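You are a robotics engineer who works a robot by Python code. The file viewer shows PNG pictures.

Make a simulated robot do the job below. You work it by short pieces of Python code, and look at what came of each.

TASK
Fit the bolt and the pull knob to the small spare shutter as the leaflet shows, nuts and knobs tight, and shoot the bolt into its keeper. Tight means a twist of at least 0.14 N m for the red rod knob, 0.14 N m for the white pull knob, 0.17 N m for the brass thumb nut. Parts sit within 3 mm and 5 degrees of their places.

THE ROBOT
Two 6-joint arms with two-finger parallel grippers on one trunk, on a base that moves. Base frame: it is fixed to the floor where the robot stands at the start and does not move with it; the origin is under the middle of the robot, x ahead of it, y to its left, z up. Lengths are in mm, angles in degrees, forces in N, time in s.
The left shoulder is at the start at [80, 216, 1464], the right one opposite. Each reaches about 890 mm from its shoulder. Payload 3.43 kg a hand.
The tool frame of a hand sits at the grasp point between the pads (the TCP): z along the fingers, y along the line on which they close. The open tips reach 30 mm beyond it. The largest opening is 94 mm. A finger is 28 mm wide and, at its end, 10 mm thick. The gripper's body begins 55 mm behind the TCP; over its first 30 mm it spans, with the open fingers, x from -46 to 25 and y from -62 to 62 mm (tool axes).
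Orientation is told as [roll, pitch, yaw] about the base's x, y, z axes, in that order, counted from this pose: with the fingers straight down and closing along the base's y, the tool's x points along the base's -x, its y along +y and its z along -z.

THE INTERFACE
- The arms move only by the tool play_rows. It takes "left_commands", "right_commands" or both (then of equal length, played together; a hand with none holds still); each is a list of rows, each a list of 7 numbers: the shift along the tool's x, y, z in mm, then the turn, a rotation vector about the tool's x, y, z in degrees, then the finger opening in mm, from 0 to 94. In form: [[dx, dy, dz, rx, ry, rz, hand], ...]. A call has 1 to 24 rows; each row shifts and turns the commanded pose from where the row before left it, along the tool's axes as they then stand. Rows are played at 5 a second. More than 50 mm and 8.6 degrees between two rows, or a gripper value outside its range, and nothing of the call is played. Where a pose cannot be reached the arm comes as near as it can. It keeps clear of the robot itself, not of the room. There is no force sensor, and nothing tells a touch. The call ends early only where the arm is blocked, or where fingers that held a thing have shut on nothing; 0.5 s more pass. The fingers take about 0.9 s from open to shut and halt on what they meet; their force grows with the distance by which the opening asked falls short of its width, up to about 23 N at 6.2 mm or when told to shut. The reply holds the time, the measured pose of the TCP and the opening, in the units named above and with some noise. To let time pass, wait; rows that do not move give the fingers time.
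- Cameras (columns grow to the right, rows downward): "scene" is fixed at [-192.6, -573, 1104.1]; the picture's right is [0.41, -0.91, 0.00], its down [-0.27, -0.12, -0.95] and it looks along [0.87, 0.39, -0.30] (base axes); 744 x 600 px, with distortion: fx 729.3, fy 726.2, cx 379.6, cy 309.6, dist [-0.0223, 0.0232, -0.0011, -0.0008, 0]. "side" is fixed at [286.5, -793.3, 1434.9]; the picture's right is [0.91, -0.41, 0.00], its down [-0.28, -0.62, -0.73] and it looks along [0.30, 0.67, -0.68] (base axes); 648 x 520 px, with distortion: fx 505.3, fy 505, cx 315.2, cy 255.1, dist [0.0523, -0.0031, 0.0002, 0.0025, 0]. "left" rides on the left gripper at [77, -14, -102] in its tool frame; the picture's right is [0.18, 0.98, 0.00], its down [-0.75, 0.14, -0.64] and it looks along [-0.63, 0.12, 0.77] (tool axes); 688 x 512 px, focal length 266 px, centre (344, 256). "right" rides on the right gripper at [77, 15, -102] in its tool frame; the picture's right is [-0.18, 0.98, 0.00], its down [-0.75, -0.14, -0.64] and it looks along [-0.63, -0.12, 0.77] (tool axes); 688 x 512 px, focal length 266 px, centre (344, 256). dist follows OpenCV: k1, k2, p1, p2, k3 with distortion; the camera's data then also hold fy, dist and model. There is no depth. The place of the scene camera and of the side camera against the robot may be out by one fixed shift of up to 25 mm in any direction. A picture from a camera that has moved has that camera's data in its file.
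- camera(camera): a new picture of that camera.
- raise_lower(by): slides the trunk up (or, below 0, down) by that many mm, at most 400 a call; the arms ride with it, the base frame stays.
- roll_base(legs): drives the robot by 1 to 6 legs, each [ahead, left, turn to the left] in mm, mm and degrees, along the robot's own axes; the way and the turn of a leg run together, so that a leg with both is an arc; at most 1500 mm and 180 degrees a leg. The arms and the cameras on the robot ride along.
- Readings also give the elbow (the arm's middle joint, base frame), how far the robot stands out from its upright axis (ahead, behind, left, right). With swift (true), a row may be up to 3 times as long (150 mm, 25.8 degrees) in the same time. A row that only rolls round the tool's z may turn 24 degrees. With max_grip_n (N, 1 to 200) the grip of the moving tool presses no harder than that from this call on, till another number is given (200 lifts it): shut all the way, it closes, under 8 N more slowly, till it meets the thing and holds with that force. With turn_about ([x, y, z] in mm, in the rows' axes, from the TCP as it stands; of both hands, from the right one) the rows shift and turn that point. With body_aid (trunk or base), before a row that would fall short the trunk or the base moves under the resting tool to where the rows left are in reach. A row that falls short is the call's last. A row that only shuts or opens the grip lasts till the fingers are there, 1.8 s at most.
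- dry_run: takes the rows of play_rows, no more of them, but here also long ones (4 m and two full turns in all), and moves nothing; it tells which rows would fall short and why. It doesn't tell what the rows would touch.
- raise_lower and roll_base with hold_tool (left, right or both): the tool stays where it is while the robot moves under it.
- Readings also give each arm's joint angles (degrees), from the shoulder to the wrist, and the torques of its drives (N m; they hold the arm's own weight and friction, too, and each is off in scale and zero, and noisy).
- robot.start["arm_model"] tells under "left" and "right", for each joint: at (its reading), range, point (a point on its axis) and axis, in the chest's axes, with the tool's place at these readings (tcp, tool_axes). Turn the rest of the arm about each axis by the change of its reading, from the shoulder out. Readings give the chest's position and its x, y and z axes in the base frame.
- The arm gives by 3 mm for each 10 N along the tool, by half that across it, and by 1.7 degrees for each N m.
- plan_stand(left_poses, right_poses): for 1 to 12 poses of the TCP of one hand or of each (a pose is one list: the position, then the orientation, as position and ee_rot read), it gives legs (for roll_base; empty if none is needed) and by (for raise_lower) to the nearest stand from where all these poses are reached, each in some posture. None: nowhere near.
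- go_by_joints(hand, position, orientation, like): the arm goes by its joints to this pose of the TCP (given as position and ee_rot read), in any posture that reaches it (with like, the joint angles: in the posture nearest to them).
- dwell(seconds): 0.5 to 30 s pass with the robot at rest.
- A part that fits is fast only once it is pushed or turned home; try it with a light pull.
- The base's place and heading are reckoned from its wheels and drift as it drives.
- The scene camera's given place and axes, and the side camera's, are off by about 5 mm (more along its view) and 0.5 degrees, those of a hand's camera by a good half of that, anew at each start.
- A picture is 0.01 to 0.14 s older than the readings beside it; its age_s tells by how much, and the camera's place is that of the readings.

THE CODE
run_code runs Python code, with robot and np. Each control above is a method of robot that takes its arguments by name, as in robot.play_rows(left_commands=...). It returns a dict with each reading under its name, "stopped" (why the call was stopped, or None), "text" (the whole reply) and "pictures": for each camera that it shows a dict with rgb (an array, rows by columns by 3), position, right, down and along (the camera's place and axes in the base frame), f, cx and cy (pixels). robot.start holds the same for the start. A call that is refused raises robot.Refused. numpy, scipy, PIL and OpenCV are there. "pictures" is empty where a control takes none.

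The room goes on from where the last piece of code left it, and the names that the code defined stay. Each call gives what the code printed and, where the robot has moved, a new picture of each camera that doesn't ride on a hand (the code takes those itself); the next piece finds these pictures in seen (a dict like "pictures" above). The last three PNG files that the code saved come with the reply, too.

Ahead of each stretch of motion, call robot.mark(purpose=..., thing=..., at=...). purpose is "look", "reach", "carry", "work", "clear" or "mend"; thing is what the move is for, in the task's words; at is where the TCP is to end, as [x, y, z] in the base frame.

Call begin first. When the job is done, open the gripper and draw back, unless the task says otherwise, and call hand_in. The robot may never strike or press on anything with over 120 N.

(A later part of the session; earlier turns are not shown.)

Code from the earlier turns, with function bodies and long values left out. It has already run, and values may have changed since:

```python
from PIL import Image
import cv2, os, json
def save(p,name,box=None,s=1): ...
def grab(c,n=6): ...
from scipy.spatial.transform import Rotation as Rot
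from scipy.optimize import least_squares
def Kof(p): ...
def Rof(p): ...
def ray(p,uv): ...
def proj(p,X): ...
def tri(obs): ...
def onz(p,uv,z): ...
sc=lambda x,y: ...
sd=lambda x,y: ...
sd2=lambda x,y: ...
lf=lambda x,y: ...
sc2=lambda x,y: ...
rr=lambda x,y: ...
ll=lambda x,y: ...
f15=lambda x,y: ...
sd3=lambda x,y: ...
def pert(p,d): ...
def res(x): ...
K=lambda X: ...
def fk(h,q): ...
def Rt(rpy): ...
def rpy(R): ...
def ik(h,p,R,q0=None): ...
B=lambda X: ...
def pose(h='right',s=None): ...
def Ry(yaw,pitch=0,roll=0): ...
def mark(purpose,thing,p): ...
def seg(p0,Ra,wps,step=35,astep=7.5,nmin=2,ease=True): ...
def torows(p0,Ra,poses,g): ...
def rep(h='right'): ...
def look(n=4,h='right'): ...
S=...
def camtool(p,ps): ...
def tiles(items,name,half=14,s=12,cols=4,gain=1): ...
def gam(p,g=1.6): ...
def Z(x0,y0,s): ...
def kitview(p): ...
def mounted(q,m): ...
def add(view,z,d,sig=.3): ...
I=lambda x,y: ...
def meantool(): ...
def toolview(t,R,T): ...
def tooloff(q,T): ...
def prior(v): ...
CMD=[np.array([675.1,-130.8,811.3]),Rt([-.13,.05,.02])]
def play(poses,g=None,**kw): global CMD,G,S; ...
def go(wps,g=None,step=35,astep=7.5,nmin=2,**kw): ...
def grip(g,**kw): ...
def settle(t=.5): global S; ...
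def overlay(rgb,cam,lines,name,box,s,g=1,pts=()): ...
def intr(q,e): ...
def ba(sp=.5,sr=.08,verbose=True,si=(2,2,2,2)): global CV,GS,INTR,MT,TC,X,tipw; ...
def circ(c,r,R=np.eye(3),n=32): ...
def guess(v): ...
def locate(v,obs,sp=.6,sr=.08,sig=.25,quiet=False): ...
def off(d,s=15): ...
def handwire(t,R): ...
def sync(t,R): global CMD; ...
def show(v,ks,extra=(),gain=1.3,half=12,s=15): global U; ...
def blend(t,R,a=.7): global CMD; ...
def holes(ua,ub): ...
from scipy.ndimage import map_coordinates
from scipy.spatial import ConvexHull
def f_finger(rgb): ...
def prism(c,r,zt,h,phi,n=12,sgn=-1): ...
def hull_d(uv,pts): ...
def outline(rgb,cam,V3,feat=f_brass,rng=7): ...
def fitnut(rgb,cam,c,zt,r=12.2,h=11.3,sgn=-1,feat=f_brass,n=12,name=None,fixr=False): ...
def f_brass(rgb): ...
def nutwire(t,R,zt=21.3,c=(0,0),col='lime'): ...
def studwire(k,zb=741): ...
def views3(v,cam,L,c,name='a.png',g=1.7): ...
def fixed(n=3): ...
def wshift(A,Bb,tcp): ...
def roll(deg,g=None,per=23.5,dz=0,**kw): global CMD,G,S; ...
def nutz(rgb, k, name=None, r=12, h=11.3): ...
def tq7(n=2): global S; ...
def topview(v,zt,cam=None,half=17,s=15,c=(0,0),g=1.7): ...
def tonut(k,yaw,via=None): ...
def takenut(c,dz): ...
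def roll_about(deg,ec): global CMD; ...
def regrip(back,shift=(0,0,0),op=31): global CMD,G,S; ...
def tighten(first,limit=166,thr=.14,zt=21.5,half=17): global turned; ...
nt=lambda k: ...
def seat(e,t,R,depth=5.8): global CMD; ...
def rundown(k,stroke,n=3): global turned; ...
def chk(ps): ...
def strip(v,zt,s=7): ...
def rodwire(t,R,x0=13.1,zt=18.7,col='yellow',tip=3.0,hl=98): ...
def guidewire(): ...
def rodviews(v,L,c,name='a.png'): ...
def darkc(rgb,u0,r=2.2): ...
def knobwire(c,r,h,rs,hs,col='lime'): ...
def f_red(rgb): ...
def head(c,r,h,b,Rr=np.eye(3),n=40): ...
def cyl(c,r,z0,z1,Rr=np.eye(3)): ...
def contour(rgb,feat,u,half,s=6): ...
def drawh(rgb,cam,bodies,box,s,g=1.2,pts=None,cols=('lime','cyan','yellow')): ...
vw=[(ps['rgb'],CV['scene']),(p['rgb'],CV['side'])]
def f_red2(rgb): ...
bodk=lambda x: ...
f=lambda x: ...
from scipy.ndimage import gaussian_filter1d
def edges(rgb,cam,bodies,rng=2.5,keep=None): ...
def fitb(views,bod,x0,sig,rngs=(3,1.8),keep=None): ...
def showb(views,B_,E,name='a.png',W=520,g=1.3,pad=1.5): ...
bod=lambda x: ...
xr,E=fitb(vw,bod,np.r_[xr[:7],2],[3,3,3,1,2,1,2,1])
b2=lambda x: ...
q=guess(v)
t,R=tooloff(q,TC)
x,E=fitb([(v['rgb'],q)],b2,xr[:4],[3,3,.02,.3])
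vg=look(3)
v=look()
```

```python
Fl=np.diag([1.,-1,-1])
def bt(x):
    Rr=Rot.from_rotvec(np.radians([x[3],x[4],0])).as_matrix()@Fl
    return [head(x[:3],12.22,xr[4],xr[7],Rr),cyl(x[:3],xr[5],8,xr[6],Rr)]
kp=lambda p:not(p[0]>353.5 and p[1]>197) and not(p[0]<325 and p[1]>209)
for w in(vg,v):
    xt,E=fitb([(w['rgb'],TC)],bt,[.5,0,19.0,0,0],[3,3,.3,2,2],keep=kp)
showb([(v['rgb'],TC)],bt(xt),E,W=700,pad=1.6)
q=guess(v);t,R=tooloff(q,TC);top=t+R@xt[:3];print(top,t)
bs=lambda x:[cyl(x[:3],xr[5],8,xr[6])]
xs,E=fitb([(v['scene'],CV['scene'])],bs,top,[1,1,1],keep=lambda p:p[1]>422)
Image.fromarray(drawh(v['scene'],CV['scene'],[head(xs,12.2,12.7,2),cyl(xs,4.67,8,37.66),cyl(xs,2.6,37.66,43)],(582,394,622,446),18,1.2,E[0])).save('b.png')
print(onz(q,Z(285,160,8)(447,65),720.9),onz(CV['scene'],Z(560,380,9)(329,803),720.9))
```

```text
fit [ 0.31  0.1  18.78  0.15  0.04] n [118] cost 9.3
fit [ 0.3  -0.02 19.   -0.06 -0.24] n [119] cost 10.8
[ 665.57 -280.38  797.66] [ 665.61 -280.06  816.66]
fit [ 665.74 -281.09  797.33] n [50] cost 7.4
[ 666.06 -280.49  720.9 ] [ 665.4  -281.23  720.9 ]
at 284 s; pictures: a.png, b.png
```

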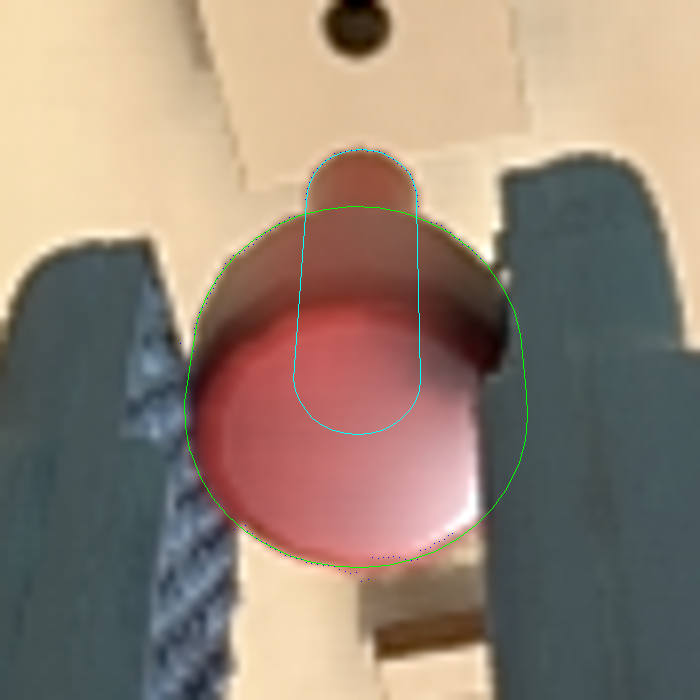

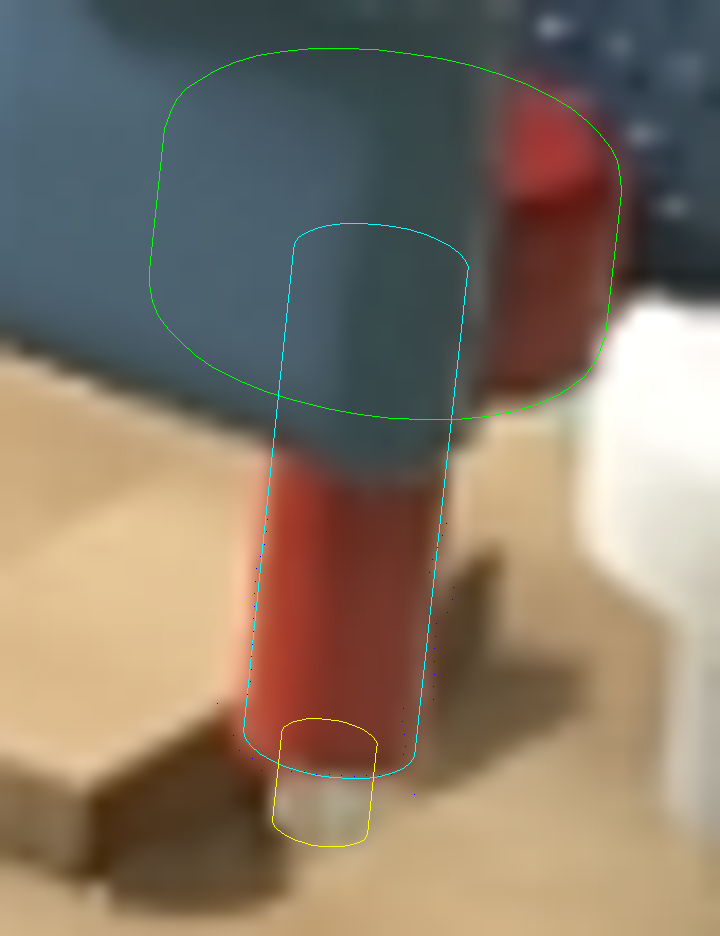

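```python
tipT=np.array([.22,.03,62.3]);xt_red=xt.copy()
wps=[(np.array([669,-262,832]),Ry(96)),(np.array([682,-100,846]),Ry(135)),(np.array([696,85,846]),Ry(172)),(np.array([696.1,110.7,838]),Ry(178),1.5)]
pp=seg(CMD[0],CMD[1],wps,40);chk(pp);print(len(pp))
play(pp)
v=look();v.update(fixed(6));save(gam(v,1.3),'a.png',s=1.5);save(gam(v,1.5),'b.png',(270,120,410,250),7)
```

```text
q min [ -18.   19.   -0.   84.    0. -115. -160.    0.] max [  27.   24.    0.   96.    0. -108. -121.    0.]
14
t 287.7 cmd [696.1 110.7 838. ] yaw 178.0 err [-0.56  0.08 -0.1 ] rot [ 0.01  0.4  -0.29] gap 23.1 q7 -159.2 tq [0.23, 16.43, 0.33, 9.93, -0.13, -0.03, 0.02] cz 1283.1
at 288 s; pictures: scene, side, a.png, b.png
```

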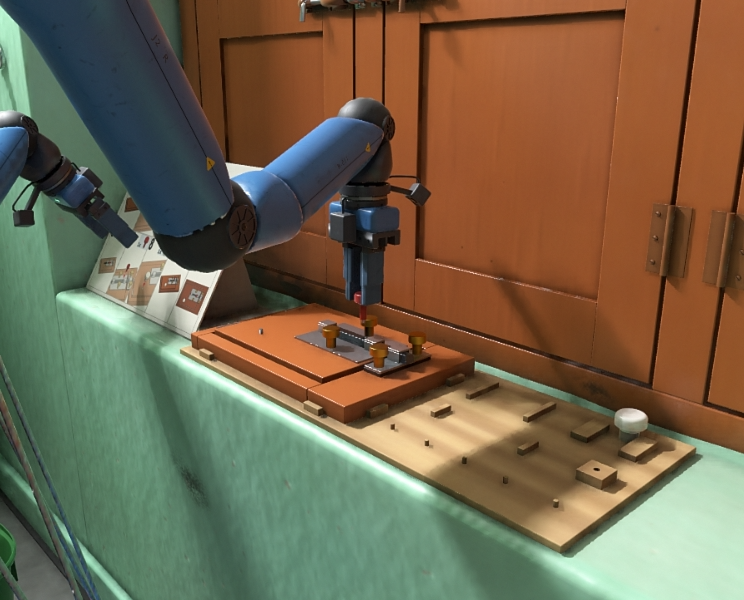

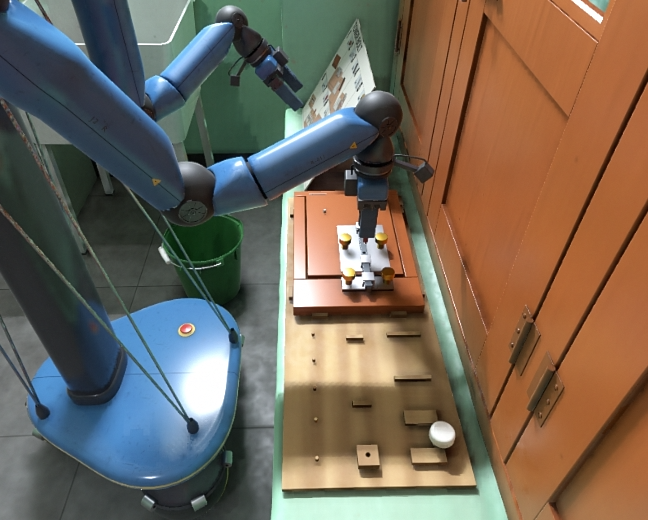

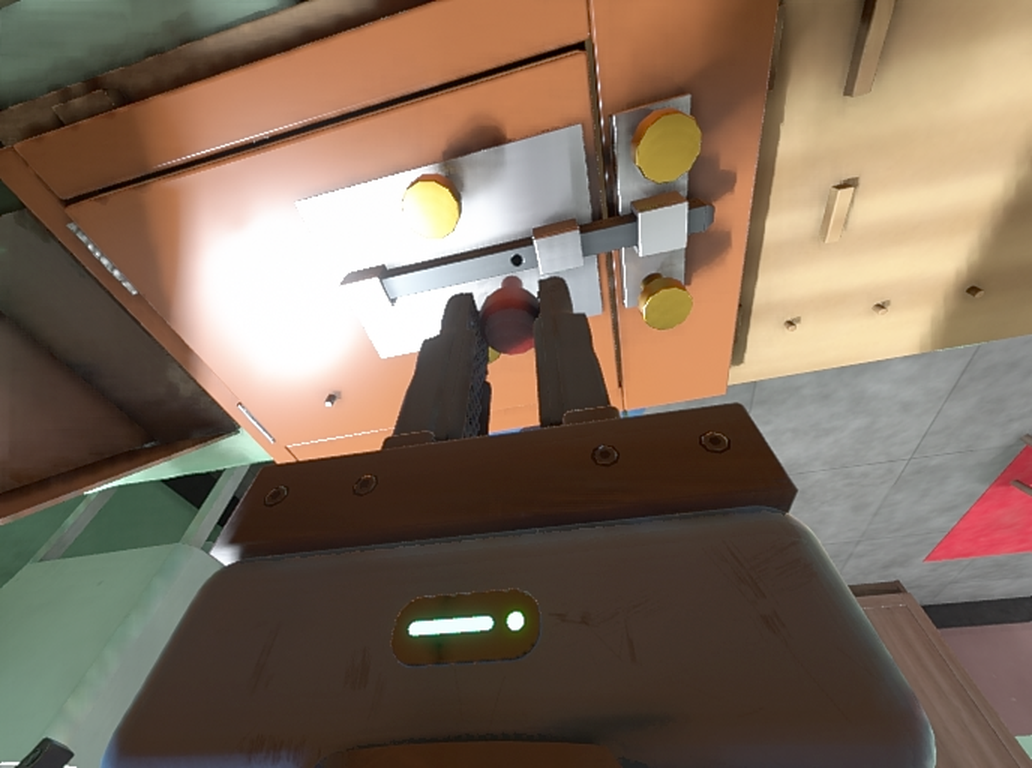

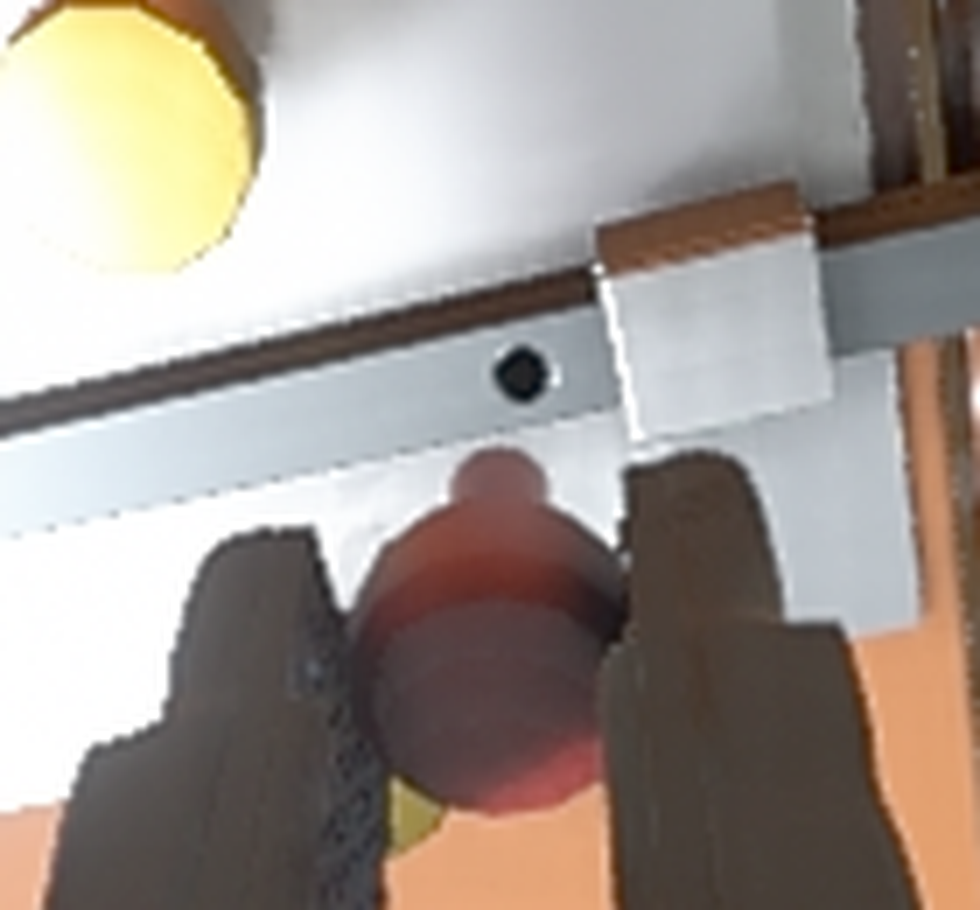

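```python
for k,pt in dict(aR1=[687,78.7,757.7],aR2=[687,100,757.7],aR3=[705,100,757.7],aR4=[705,78.7,757.7],hole=[696.1,110.7,753.9],mBR=[743.5,70,741.8],mBL=[743.2,209,741.8]).items(): X[k]=np.array(pt,float)
show(v,['aR1','aR2','aR3','aR4','aK1','aK2','aK3','aK4','hole','mFR','mFL','mBR','stW','shFR','leafBR','mBL'],gain=1.0)
xt,E=fitb([(v['rgb'],TC)],bt,[.3,0,19.0,0,0],[3,3,.1,2,2],keep=kp)
```

```text
fit [ 0.2   0.07 18.99  0.18 -0.05] n [120] cost 5.7
at 288 s; pictures: t.png
```

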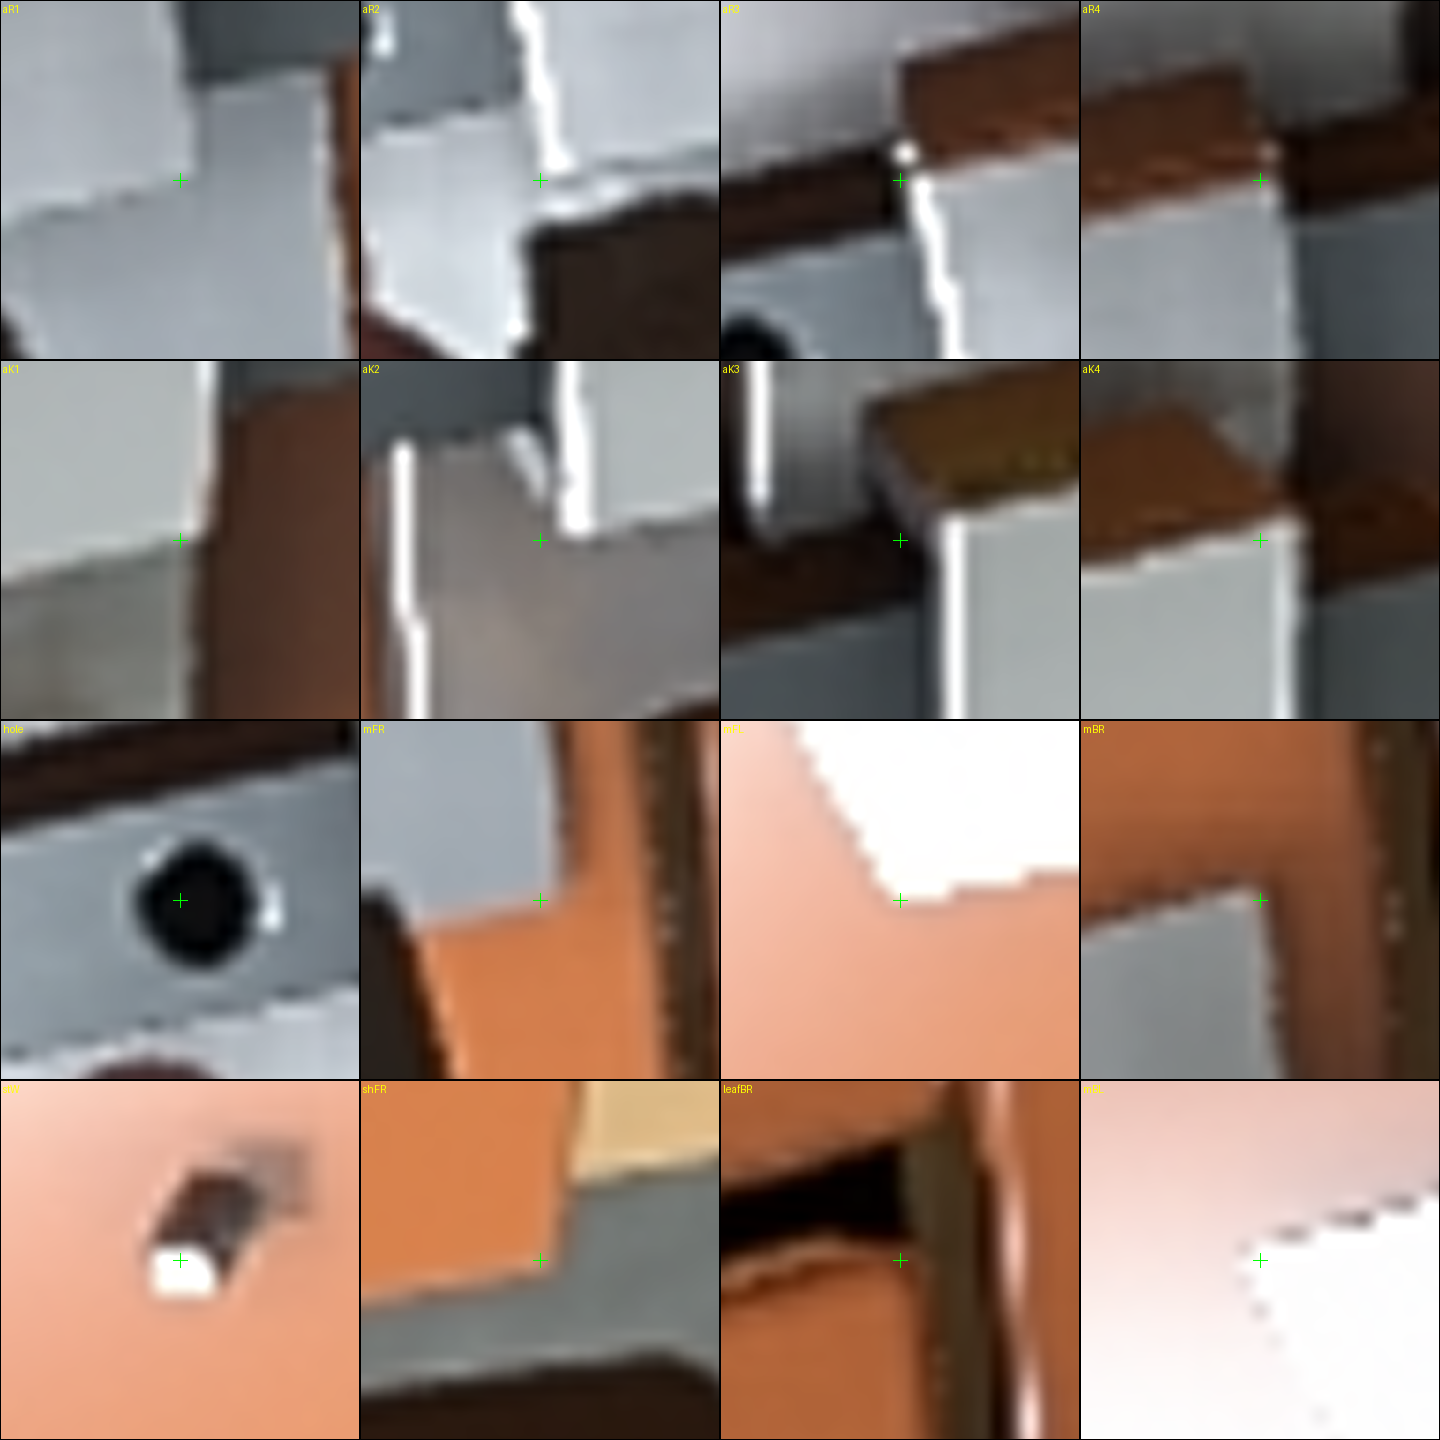

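```python
ob=dict(off({'aR1':(18,-3),'aR2':(8,3),'aR3':(8,-3),'aR4':(17,-3),'aK1':(26,-3),'aK2':(22,2),'aK3':(40,-26),'aK4':(42,-24),'hole':(18,5),'mFR':(24,0),'mFL':(-8,4),'mBR':(3,-14),'stW':(2,10),'shFR':(14,8),'leafBR':(10,-10),'mBL':(-22,-10)}))
nutob=[]
for k in('stK1','stK2'):
    c,ph,r=fitnut(v['rgb'],guess(v),X[k][:2],769.4,feat=lambda a:(a[...,1]*.72-a[...,2])/(a[...,1]+15.)+np.minimum(0,(a[...,1]/(a[...,0]+1.)-.68)*5));print(k,c-X[k][:2])
t,R=locate(v,[(k,ob[k]) for k in('aR1','aR2','aR3','aR4','mFR','mFL','stW','shFR','leafBR')],sig=.4)
q=v['cam'];vh=v
for k in ob: print(k,onz(q,ob[k],X[k][2]),X[k])
bh=lambda x:[circ([x[0],x[1],753.9],x[2])];xh,E=fitb([(v['rgb'],q)],bh,[696,110.5,2.7],[2,2,1]);showb([(v['rgb'],q)],bh(xh),E,pad=3)
hole=np.r_[xh[:2],753.9];print('tip',t+R@tipT,'hole-tip',hole-(t+R@tipT))
Image.fromarray(topview(v,753.9,q,half=110,s=5,c=(696,110),g=1.1)).save('b.png')
```

```text
nut [659.58  40.28  12.48] phi 0.8 n 126 med 0.15
stK1 [-0.86 -0.46]
nut [731.47  40.34  12.25] phi 2.0 n 164 med 0.23
stK2 [-0.75 -0.59]
tool [696.06 112.39 837.67] [ -0.06  -0.37 177.74] minus cmd [-0.04  1.69 -0.33] d [-0.35  0.48 -0.85  0.   -0.03 -0.03] res [-0.38  0.21  0.14 -0.15  0.15  0.14 -0.3   0.09 -0.83  0.15  0.72  0.03 -0.06 -0.27  0.03 -0.23  0.28 -0.12]
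aR1 [687.1  78.4 757.7] [687.   78.7 757.7]
aR2 [686.91 100.13 757.7 ] [687.  100.  757.7]
aR3 [705.12 100.08 757.7 ] [705.  100.  757.7]
aR4 [705.02  78.49 757.7 ] [705.   78.7 757.7]
aK1 [686.07  30.43 759.92] [686.06  30.8  759.92]
aK2 [686.26  52.18 759.85] [686.46  52.49 759.85]
aK3 [707.12  51.8  759.64] [706.35  52.89 759.64]
aK4 [707.    30.36 759.84] [706.36  31.31 759.84]
hole [695.76 110.32 753.9 ] [696.1 110.7 753.9]
mFR [648.6   70.36 742.7 ] [648.62  71.08 742.7 ]
mFL [647.77 209.44 742.69] [647.58 208.79 742.69]
mBR [743.85  70.4  741.8 ] [743.5  70.  741.8]
stW [623.18 258.91 746.62] [623.53 258.78 746.62]
shFR [556.98 -10.4  732.28] [557.32 -10.4  732.28]
leafBR [767.31  65.38 738.17] [767.33  65.21 738.17]
mBL [743.78 209.78 741.8 ] [743.2 209.  741.8]
fit [695.62 110.34   2.93] n [35] cost 1.1
tip [695.87 112.44 775.37] hole-tip [ -0.25  -2.1  -21.47]
at 288 s; pictures: a.png, b.png
```

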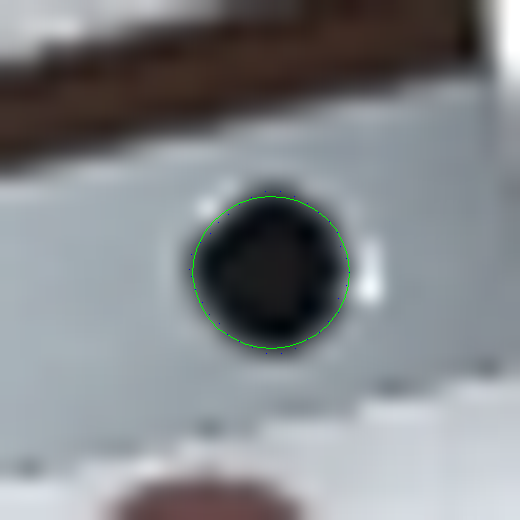

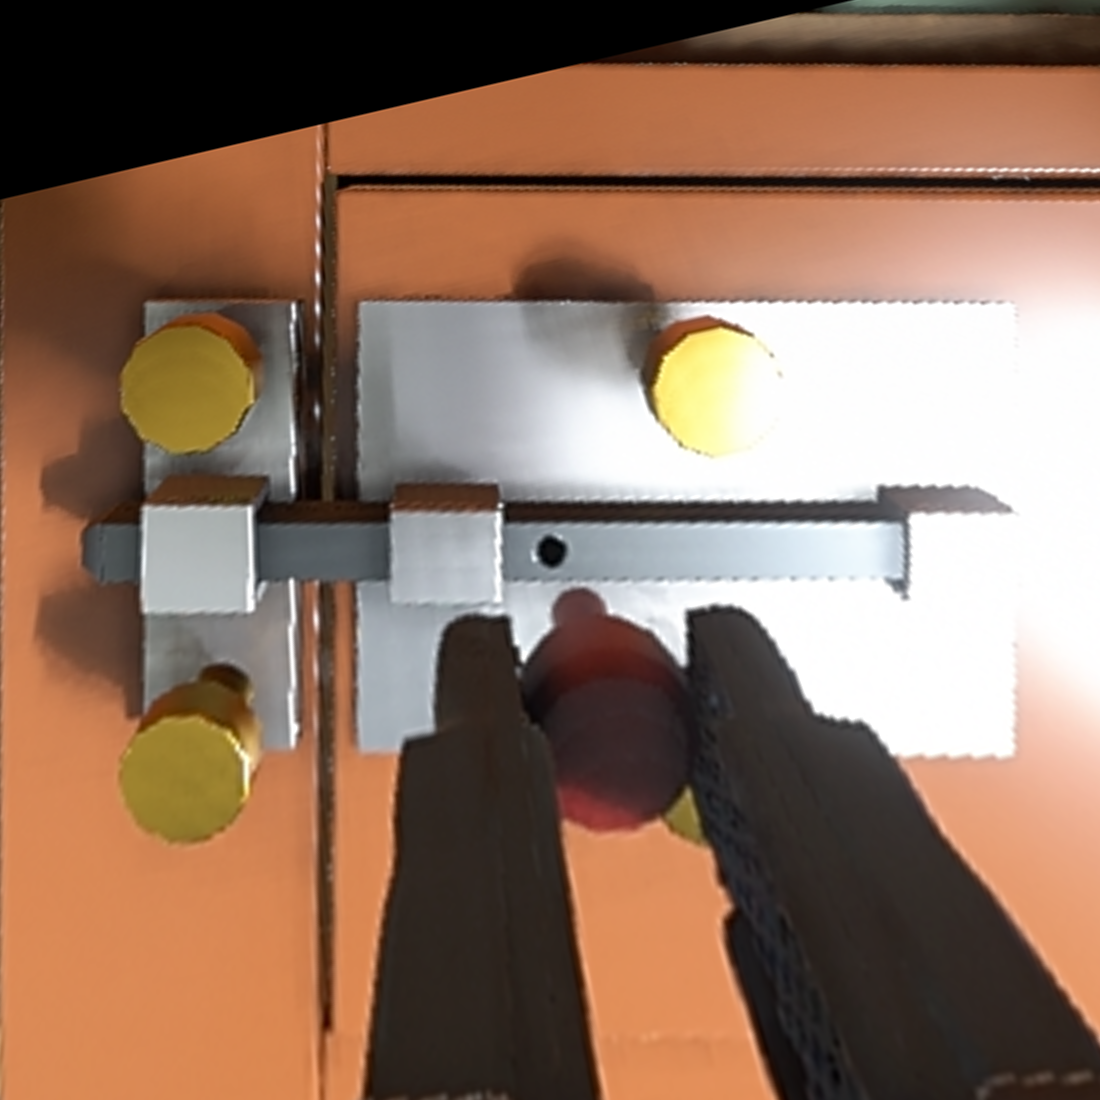

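```python
XH={k:onz(q,ob[k],X[k][2]) for k in ob};hole=np.array([695.68,110.33,753.9])
Rold=CMD[1].copy();CMD[1]=Rot.from_rotvec(.7*Rot.from_matrix(R@CMD[1].T).as_rotvec()).as_matrix()@CMD[1]
Rn=Ry(178.5);e=hole-(t+R@tipT)-(Rn-CMD[1])@tipT;print(e)
go([(CMD[0]+[e[0],e[1]*.85,e[2]+1.8],Rn)],step=10)
v=look(6);v.update(fixed(6))
for k in XH: X['h_'+k]=XH[k]
show(v,['h_'+k for k in ['aR1','aR2','aR3','aR4','aK1','aK2','aK3','aK4','hole','mFR','mFL','mBR','stW','shFR','leafBR','mBL']],gain=1.0)
```

```text
[ -0.48  -2.05 -21.47]
t 288.6 cmd [695.62 108.96 818.33] yaw 178.5 err [ 0.66 -0.46 -0.23] rot [ 0.09 -0.4   0.01] gap 23.1 q7 -160.2 tq [0.62, 16.11, 0.26, 10.14, 0.0, 0.08, -0.01] cz 1283.1
at 289 s; pictures: scene, side, t.png
```

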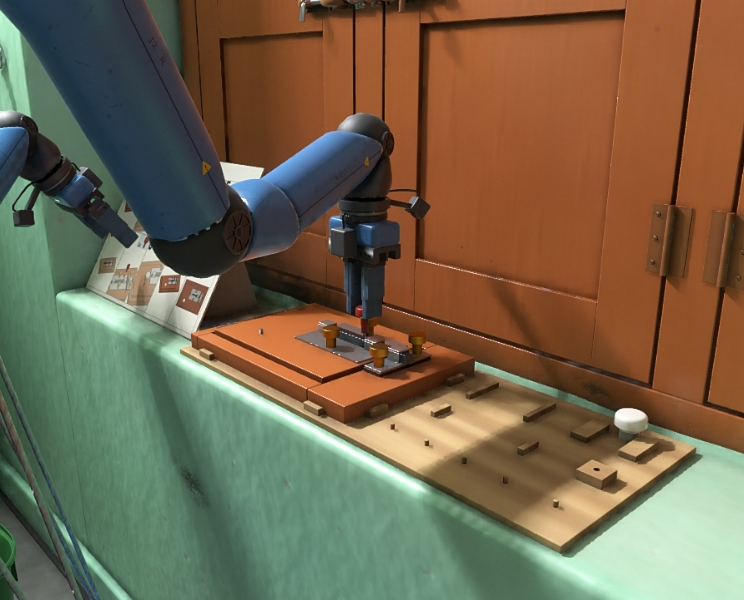

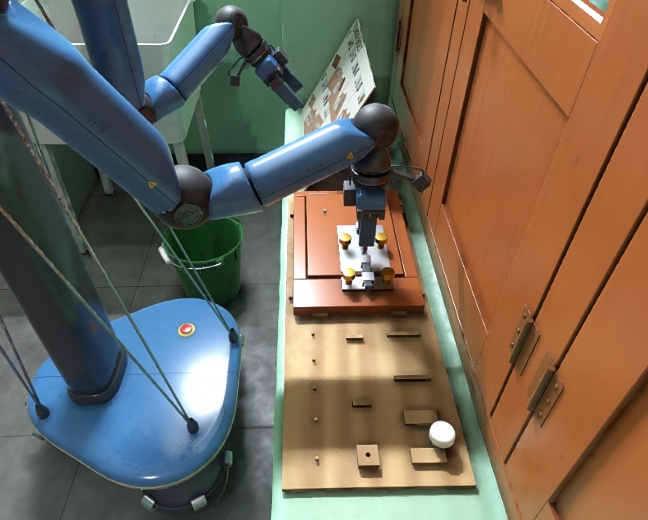

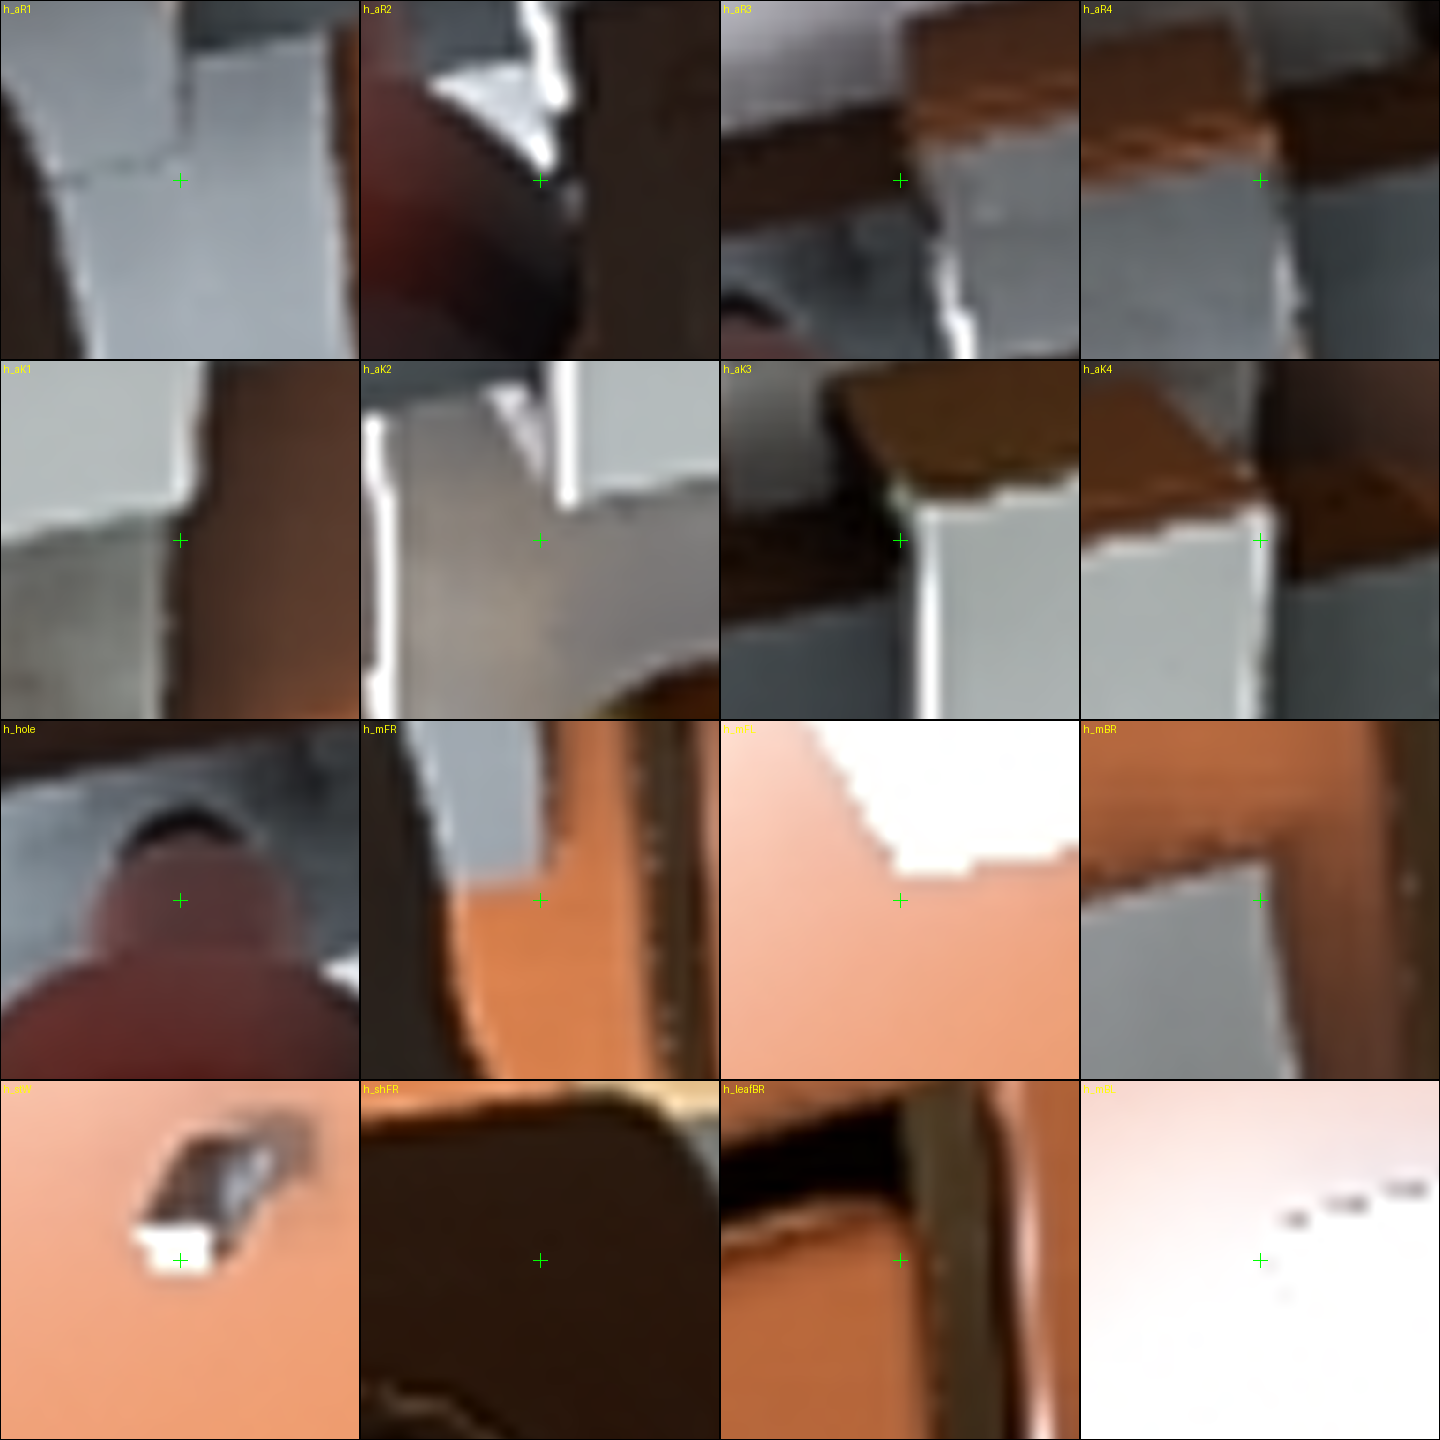

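```python
ob2=off({'h_aR1':(10,-23),'h_aR3':(4,-30),'h_aR4':(16,-34),'h_aK1':(12,-32),'h_aK2':(12,-27),'h_aK3':(12,-38),'h_aK4':(15,-36),'h_mFR':(9,-19),'h_mFL':(-3,-18),'h_mBR':(10,-41),'h_stW':(-4,-15),'h_leafBR':(10,-55),'h_hole':(7,-24)})
for sr in(.08,.3):
    t,R=locate(v,ob2,sr=sr,sp=1);print('tip',t+R@tipT,'hole-tip',hole-(t+R@tipT))
q=v['cam'];top=t+R@xt[:3];Rr=R@Fl
Bd=[cyl(top,4.67,8,37.66,Rr),cyl(top,2.5,37.66,43.3,Rr),circ(hole,2.9)]
ims=[drawh(v['rgb'],q,Bd,(321,168,361,208),12,1.4)]
for cn in('scene','side'):
    u=proj(CV[cn],hole)[0].astype(int);ims.append(drawh(v[cn],CV[cn],Bd,(u[0]-12,u[1]-16,u[0]+12,u[1]+8),20,1.5))
Image.fromarray(np.hstack(ims)).save('a.png');print(S['right_joint angles'],vh['S']['right_joint angles'])
```

```text
tool [695.41 109.52 818.18] [ -0.11   0.38 178.46] minus cmd [-0.22  0.56 -0.15] d [-1.3   0.49 -0.22  0.    0.02 -0.02] res [-0.09 -0.32  0.11 -0.03 -0.48  0.15  0.25  0.11  0.03 -0.14  0.08  0.25  0.14  0.02 -0.04 -0.15  0.04  0.05 -0.03 -0.07 -0.01  0.06  0.04  0.24
 -0.17 -0.24]
tip [696.04 109.59 755.88] hole-tip [-0.36  0.74 -1.98]
tool [695.51 109.53 818.16] [ -0.09   0.29 178.45] minus cmd [-0.12  0.58 -0.18] d [-1.04  0.53 -0.35 -0.01  0.11 -0.03] res [-0.09 -0.31  0.11  0.   -0.48  0.17  0.24  0.11  0.03 -0.14  0.09  0.27  0.15  0.02 -0.05 -0.21  0.04  0.05 -0.04 -0.08  0.02  0.05  0.03  0.19
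 -0.18 -0.22]
tip [696.05 109.59 755.86] hole-tip [-0.37  0.74 -1.96]
[-18.1, 22.9, 0.0, 84.5, 0.0, -107.0, -160.2] [-18.2, 24.2, 0.0, 86.0, 0.3, -110.5, -159.2]
at 289 s; pictures: a.png
```

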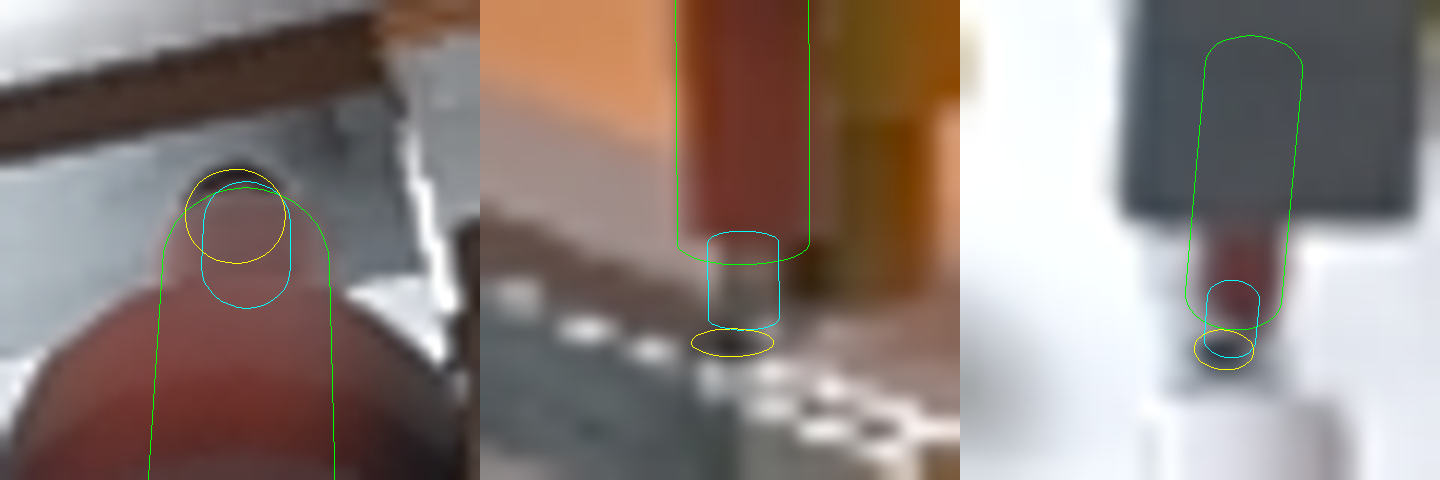

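```python
v_pre=v;t_pre=t.copy()
go([(CMD[0]+[-.37,.7,-.8],CMD[1],1.5),(CMD[0]+[-.37,.7,-5.2],CMD[1])],step=2.5)
v=look(6);v.update(fixed(6))
HK=['h_'+k for k in ['aR1','aR3','aR4','aK1','aK2','aK3','aK4','mFR','mFL','mBR','stW','leafBR']]
def track(ref,v,keys,half=7,pre=None):
    """match patches round landmarks from a localised view (plane z=const)"""
    q=pre or guess(v);obs=[];a=np.arange(-half,half+.01,.2);A=np.arange(-half-3,half+3.01,.2)
    def patch(w,c,P,a):
        xx,yy=np.meshgrid(a,a);uv=proj(c,np.c_[P[0]+xx.ravel(),P[1]+yy.ravel(),np.full(xx.size,P[2])]).reshape(*xx.shape,2).astype(np.float32)
        return cv2.remap(w['rgb'],uv[...,0],uv[...,1],cv2.INTER_CUBIC).astype(np.float32)
    for k in keys:
        P=X[k];M=cv2.matchTemplate(patch(v,q,P,A),patch(ref,ref['cam'],P,a),cv2.TM_CCOEFF_NORMED);j,i=np.unravel_index(M.argmax(),M.shape)
        if M.max()<.85 or not(0<i<M.shape[1]-1 and 0<j<M.shape[0]-1): continue
        sub=lambda l,c,r:.5*(l-r)/(l-2*c+r)
        d=np.array([i+sub(*M[j,i-1:i+2]),j+sub(*M[j-1:j+2,i]),15])*.2-3;obs.append((k,proj(q,P+d)[0]))
    return obs
o=track(v_pre,v,HK,5);print(len(o));t,R=locate(v,o,sp=1,sr=.1);print('tip',t+R@tipT,'hole-tip',hole-(t+R@tipT))
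xt2,E=fitb([(v['rgb'],TC)],bt,[.3,0,19.0,0,0],[3,3,.3,2,2],keep=kp)
def rv(v,t,R,name='a.png',dz=0):
    q=v['cam'];top=t+R@(xt[:3]+[0,0,dz]);Rr=R@Fl
    Bd=[cyl(top,4.67,8,37.66,Rr),cyl(top,2.5,37.66,43.3,Rr),circ(hole,2.9)]
    ims=[drawh(v['rgb'],q,Bd[:1],(301,158,381,238),6,1.4)]
    for cn in('scene','side'):
        u=proj(CV[cn],hole)[0].astype(int);ims.append(drawh(v[cn],CV[cn],Bd,(u[0]-12,u[1]-16,u[0]+12,u[1]+8),20,1.5))
    Image.fromarray(np.hstack(ims)).save(name)
rv(v,t,R)
```

```text
t 289.9 cmd [695.25 109.66 813.13] yaw 178.5 err [-1.22  0.06  1.77] rot [-0.01 -0.4   0.01] gap 23.1 q7 -160.1 tq [-1.08, 14.05, 0.32, 8.6, 0.45, 0.09, 0.06] cz 1283.2
12
tool [695.14 110.51 813.89] [  0.     0.44 178.43] minus cmd [-0.12  0.85  0.76] d [ 1.32  0.71  0.46  0.03 -0.04 -0.04] res [-1.04  0.36  0.2   0.33 -0.05  0.05 -0.06 -0.01 -0.12 -0.35  0.21 -0.31  0.07 -0.03 -0.02  0.06  0.07 -0.1  -0.04  0.02 -0.07  0.03  0.17 -0.04]
tip [695.84 110.46 751.6 ] hole-tip [-0.16 -0.13  2.3 ]
fit [ 0.28 -0.   19.   -0.2   0.04] n [120] cost 8.8
at 290 s; pictures: scene, side, a.png
```

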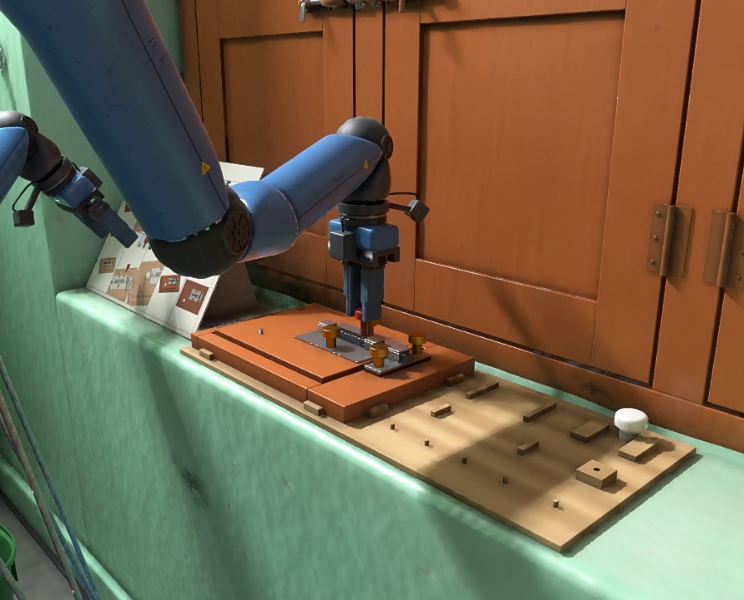

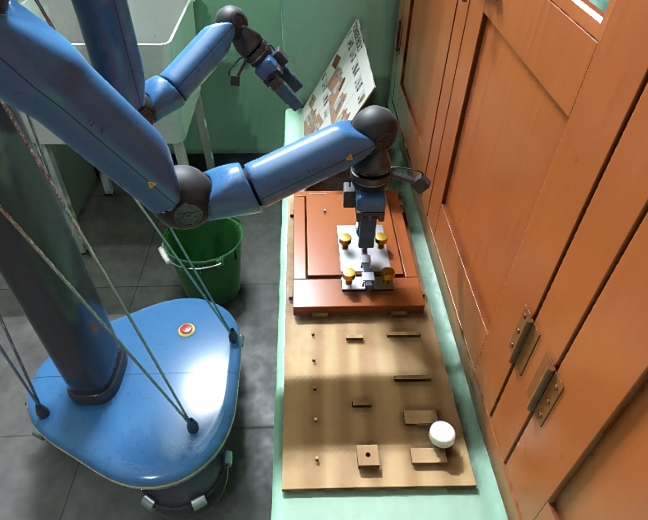

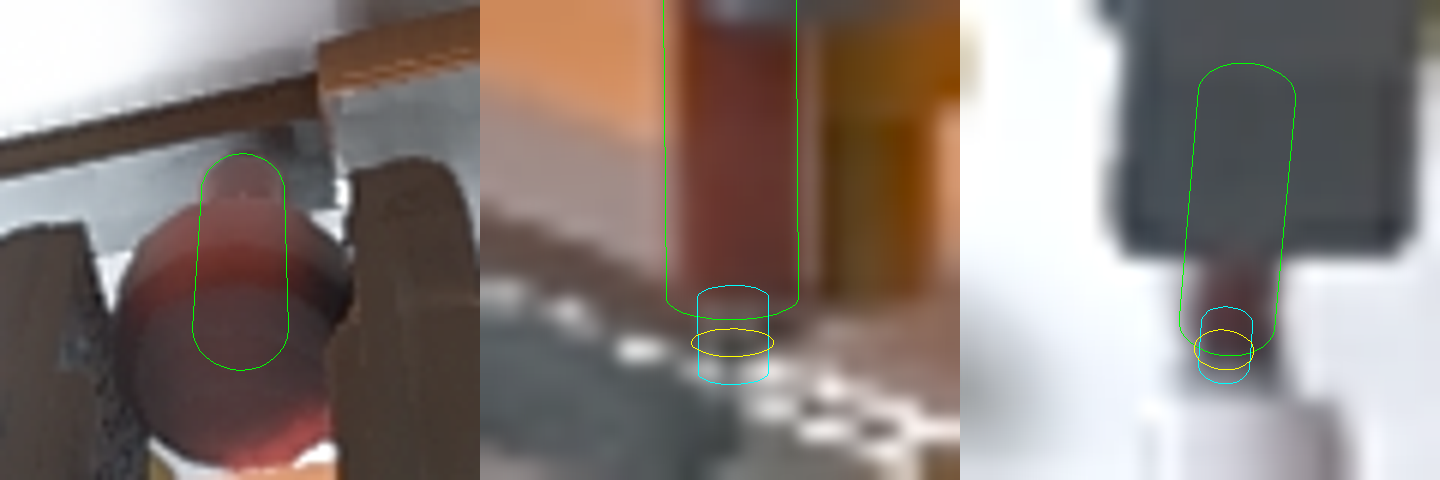

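```python
mark('work','red rod knob',CMD[0]+[0,0,-3])
cax=CMD[0].copy();tq=roll(322);turned=322
v=look(6);v.update(fixed(6))
o=track(v_pre,v,HK,5);print(len(o));t,R=locate(v,o,sp=1,sr=.1);print('tip',t+R@tipT,'hole-tip',hole-(t+R@tipT))
xt2,E=fitb([(v['rgb'],TC)],bt,[.3,0,19.0,0,0],[3,3,.3,2,2],keep=kp);rv(v,t,R);save(gam(v,1.3),'b.png',s=1.3)
```

```text
t 293.3 yaw -143.5 z 813.1 err [-1.08  0.77  0.07] rot [ 0.08  0.06 -0.19] gap 23.1 q7 162.2 tq [0.56, 16.69, 0.29, 9.04, 0.07, 0.06, 0.05]
5
tool [695.07 110.51 813.26] [  -0.11   -0.06 -143.81] minus cmd [-0.18  0.86  0.13] d [ 0.47  0.47  0.93 -0.    0.01 -0.09] res [ 0.01 -0.03  0.23  0.14  0.27  0.12 -0.29 -0.02 -0.21 -0.22]
tip [695.14 110.67 750.96] hole-tip [ 0.54 -0.34  2.94]
fit [ 0.46  0.05 18.8  -0.61 -0.38] n [111] cost 10.4
at 293 s; pictures: scene, side, a.png, b.png
```

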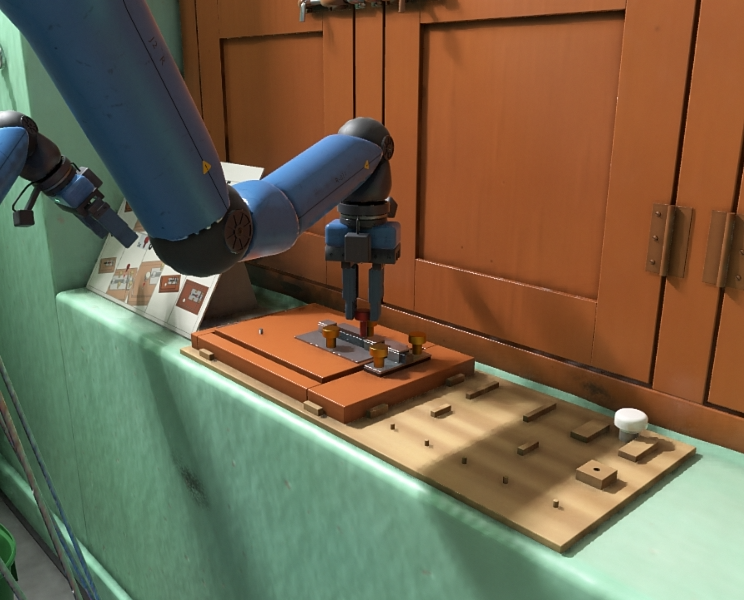

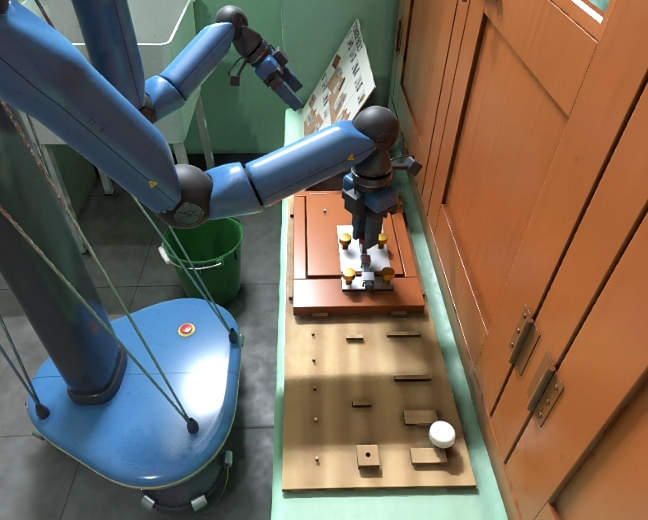

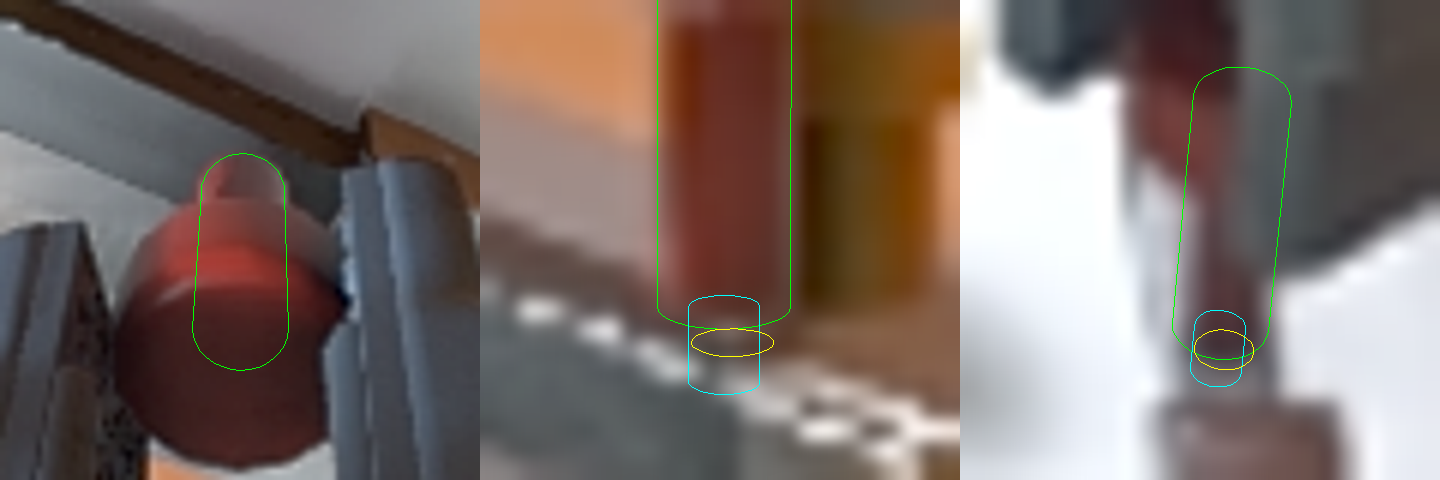

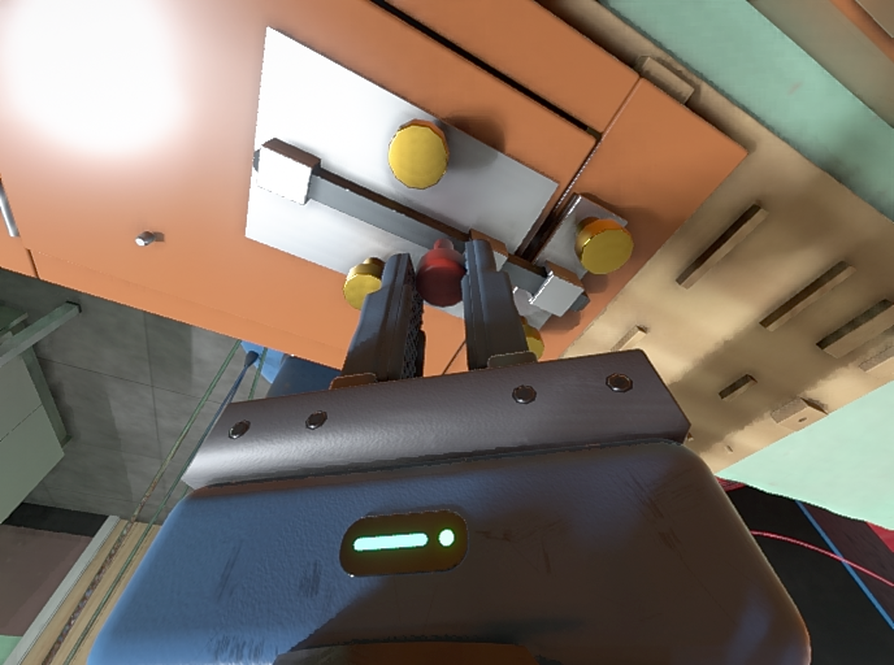

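```python
def meas(v,name='a.png'):
    o=track(v_pre,v,HK,5);t,R=locate(v,o,sp=1,sr=.1,quiet=True)
    x,E=fitb([(v['rgb'],TC)],bt,[.3,0,19.0,0,0],[3,3,.3,2,2],keep=kp);rv(v,t,R,name);print(len(o),'tool',t,rpy(R),'top',t+R@x[:3]);return t,R
regrip(324,np.array([.2,0,-.5]));v=look(4);v.update(fixed(4));meas(v,'b.png')
assert 21.5<S['right_finger_gap']<25
tq=roll(324);turned+=324;v=look(4);v.update(fixed(4));meas(v);
```

```text
t 297.8 cmd [695.45 109.66 812.63] yaw -179.5 err [-1.15  0.72  0.97] rot [ 0.1  -0.1  -0.09] gap 23.5 q7 -162.1 tq [0.3, 16.57, 0.25, 9.81, -0.06, -0.01, 0.05] cz 1283.1
fit [-0.38 -0.13 18.87 -0.3   0.34] n [115] cost 7.1
12 tool [694.98 111.01 812.09] [  -0.14    0.13 -179.59] top [694.65 111.19 793.22]
t 301.6 yaw -143.5 z 812.6 err [-0.86  1.06  0.87] rot [ 0.02  0.14 -0.29] gap 23.5 q7 162.2 tq [-0.31, 17.47, 0.37, 11.12, 0.07, 0.03, 0.01]
fit [-0.27 -0.22 18.7  -1.02  0.15] n [111] cost 13.3
5 tool [695.39 111.06 812.23] [  -0.07   -0.11 -143.83] top [695.01 111.07 793.54]
at 302 s; pictures: scene, side, b.png, a.png
```

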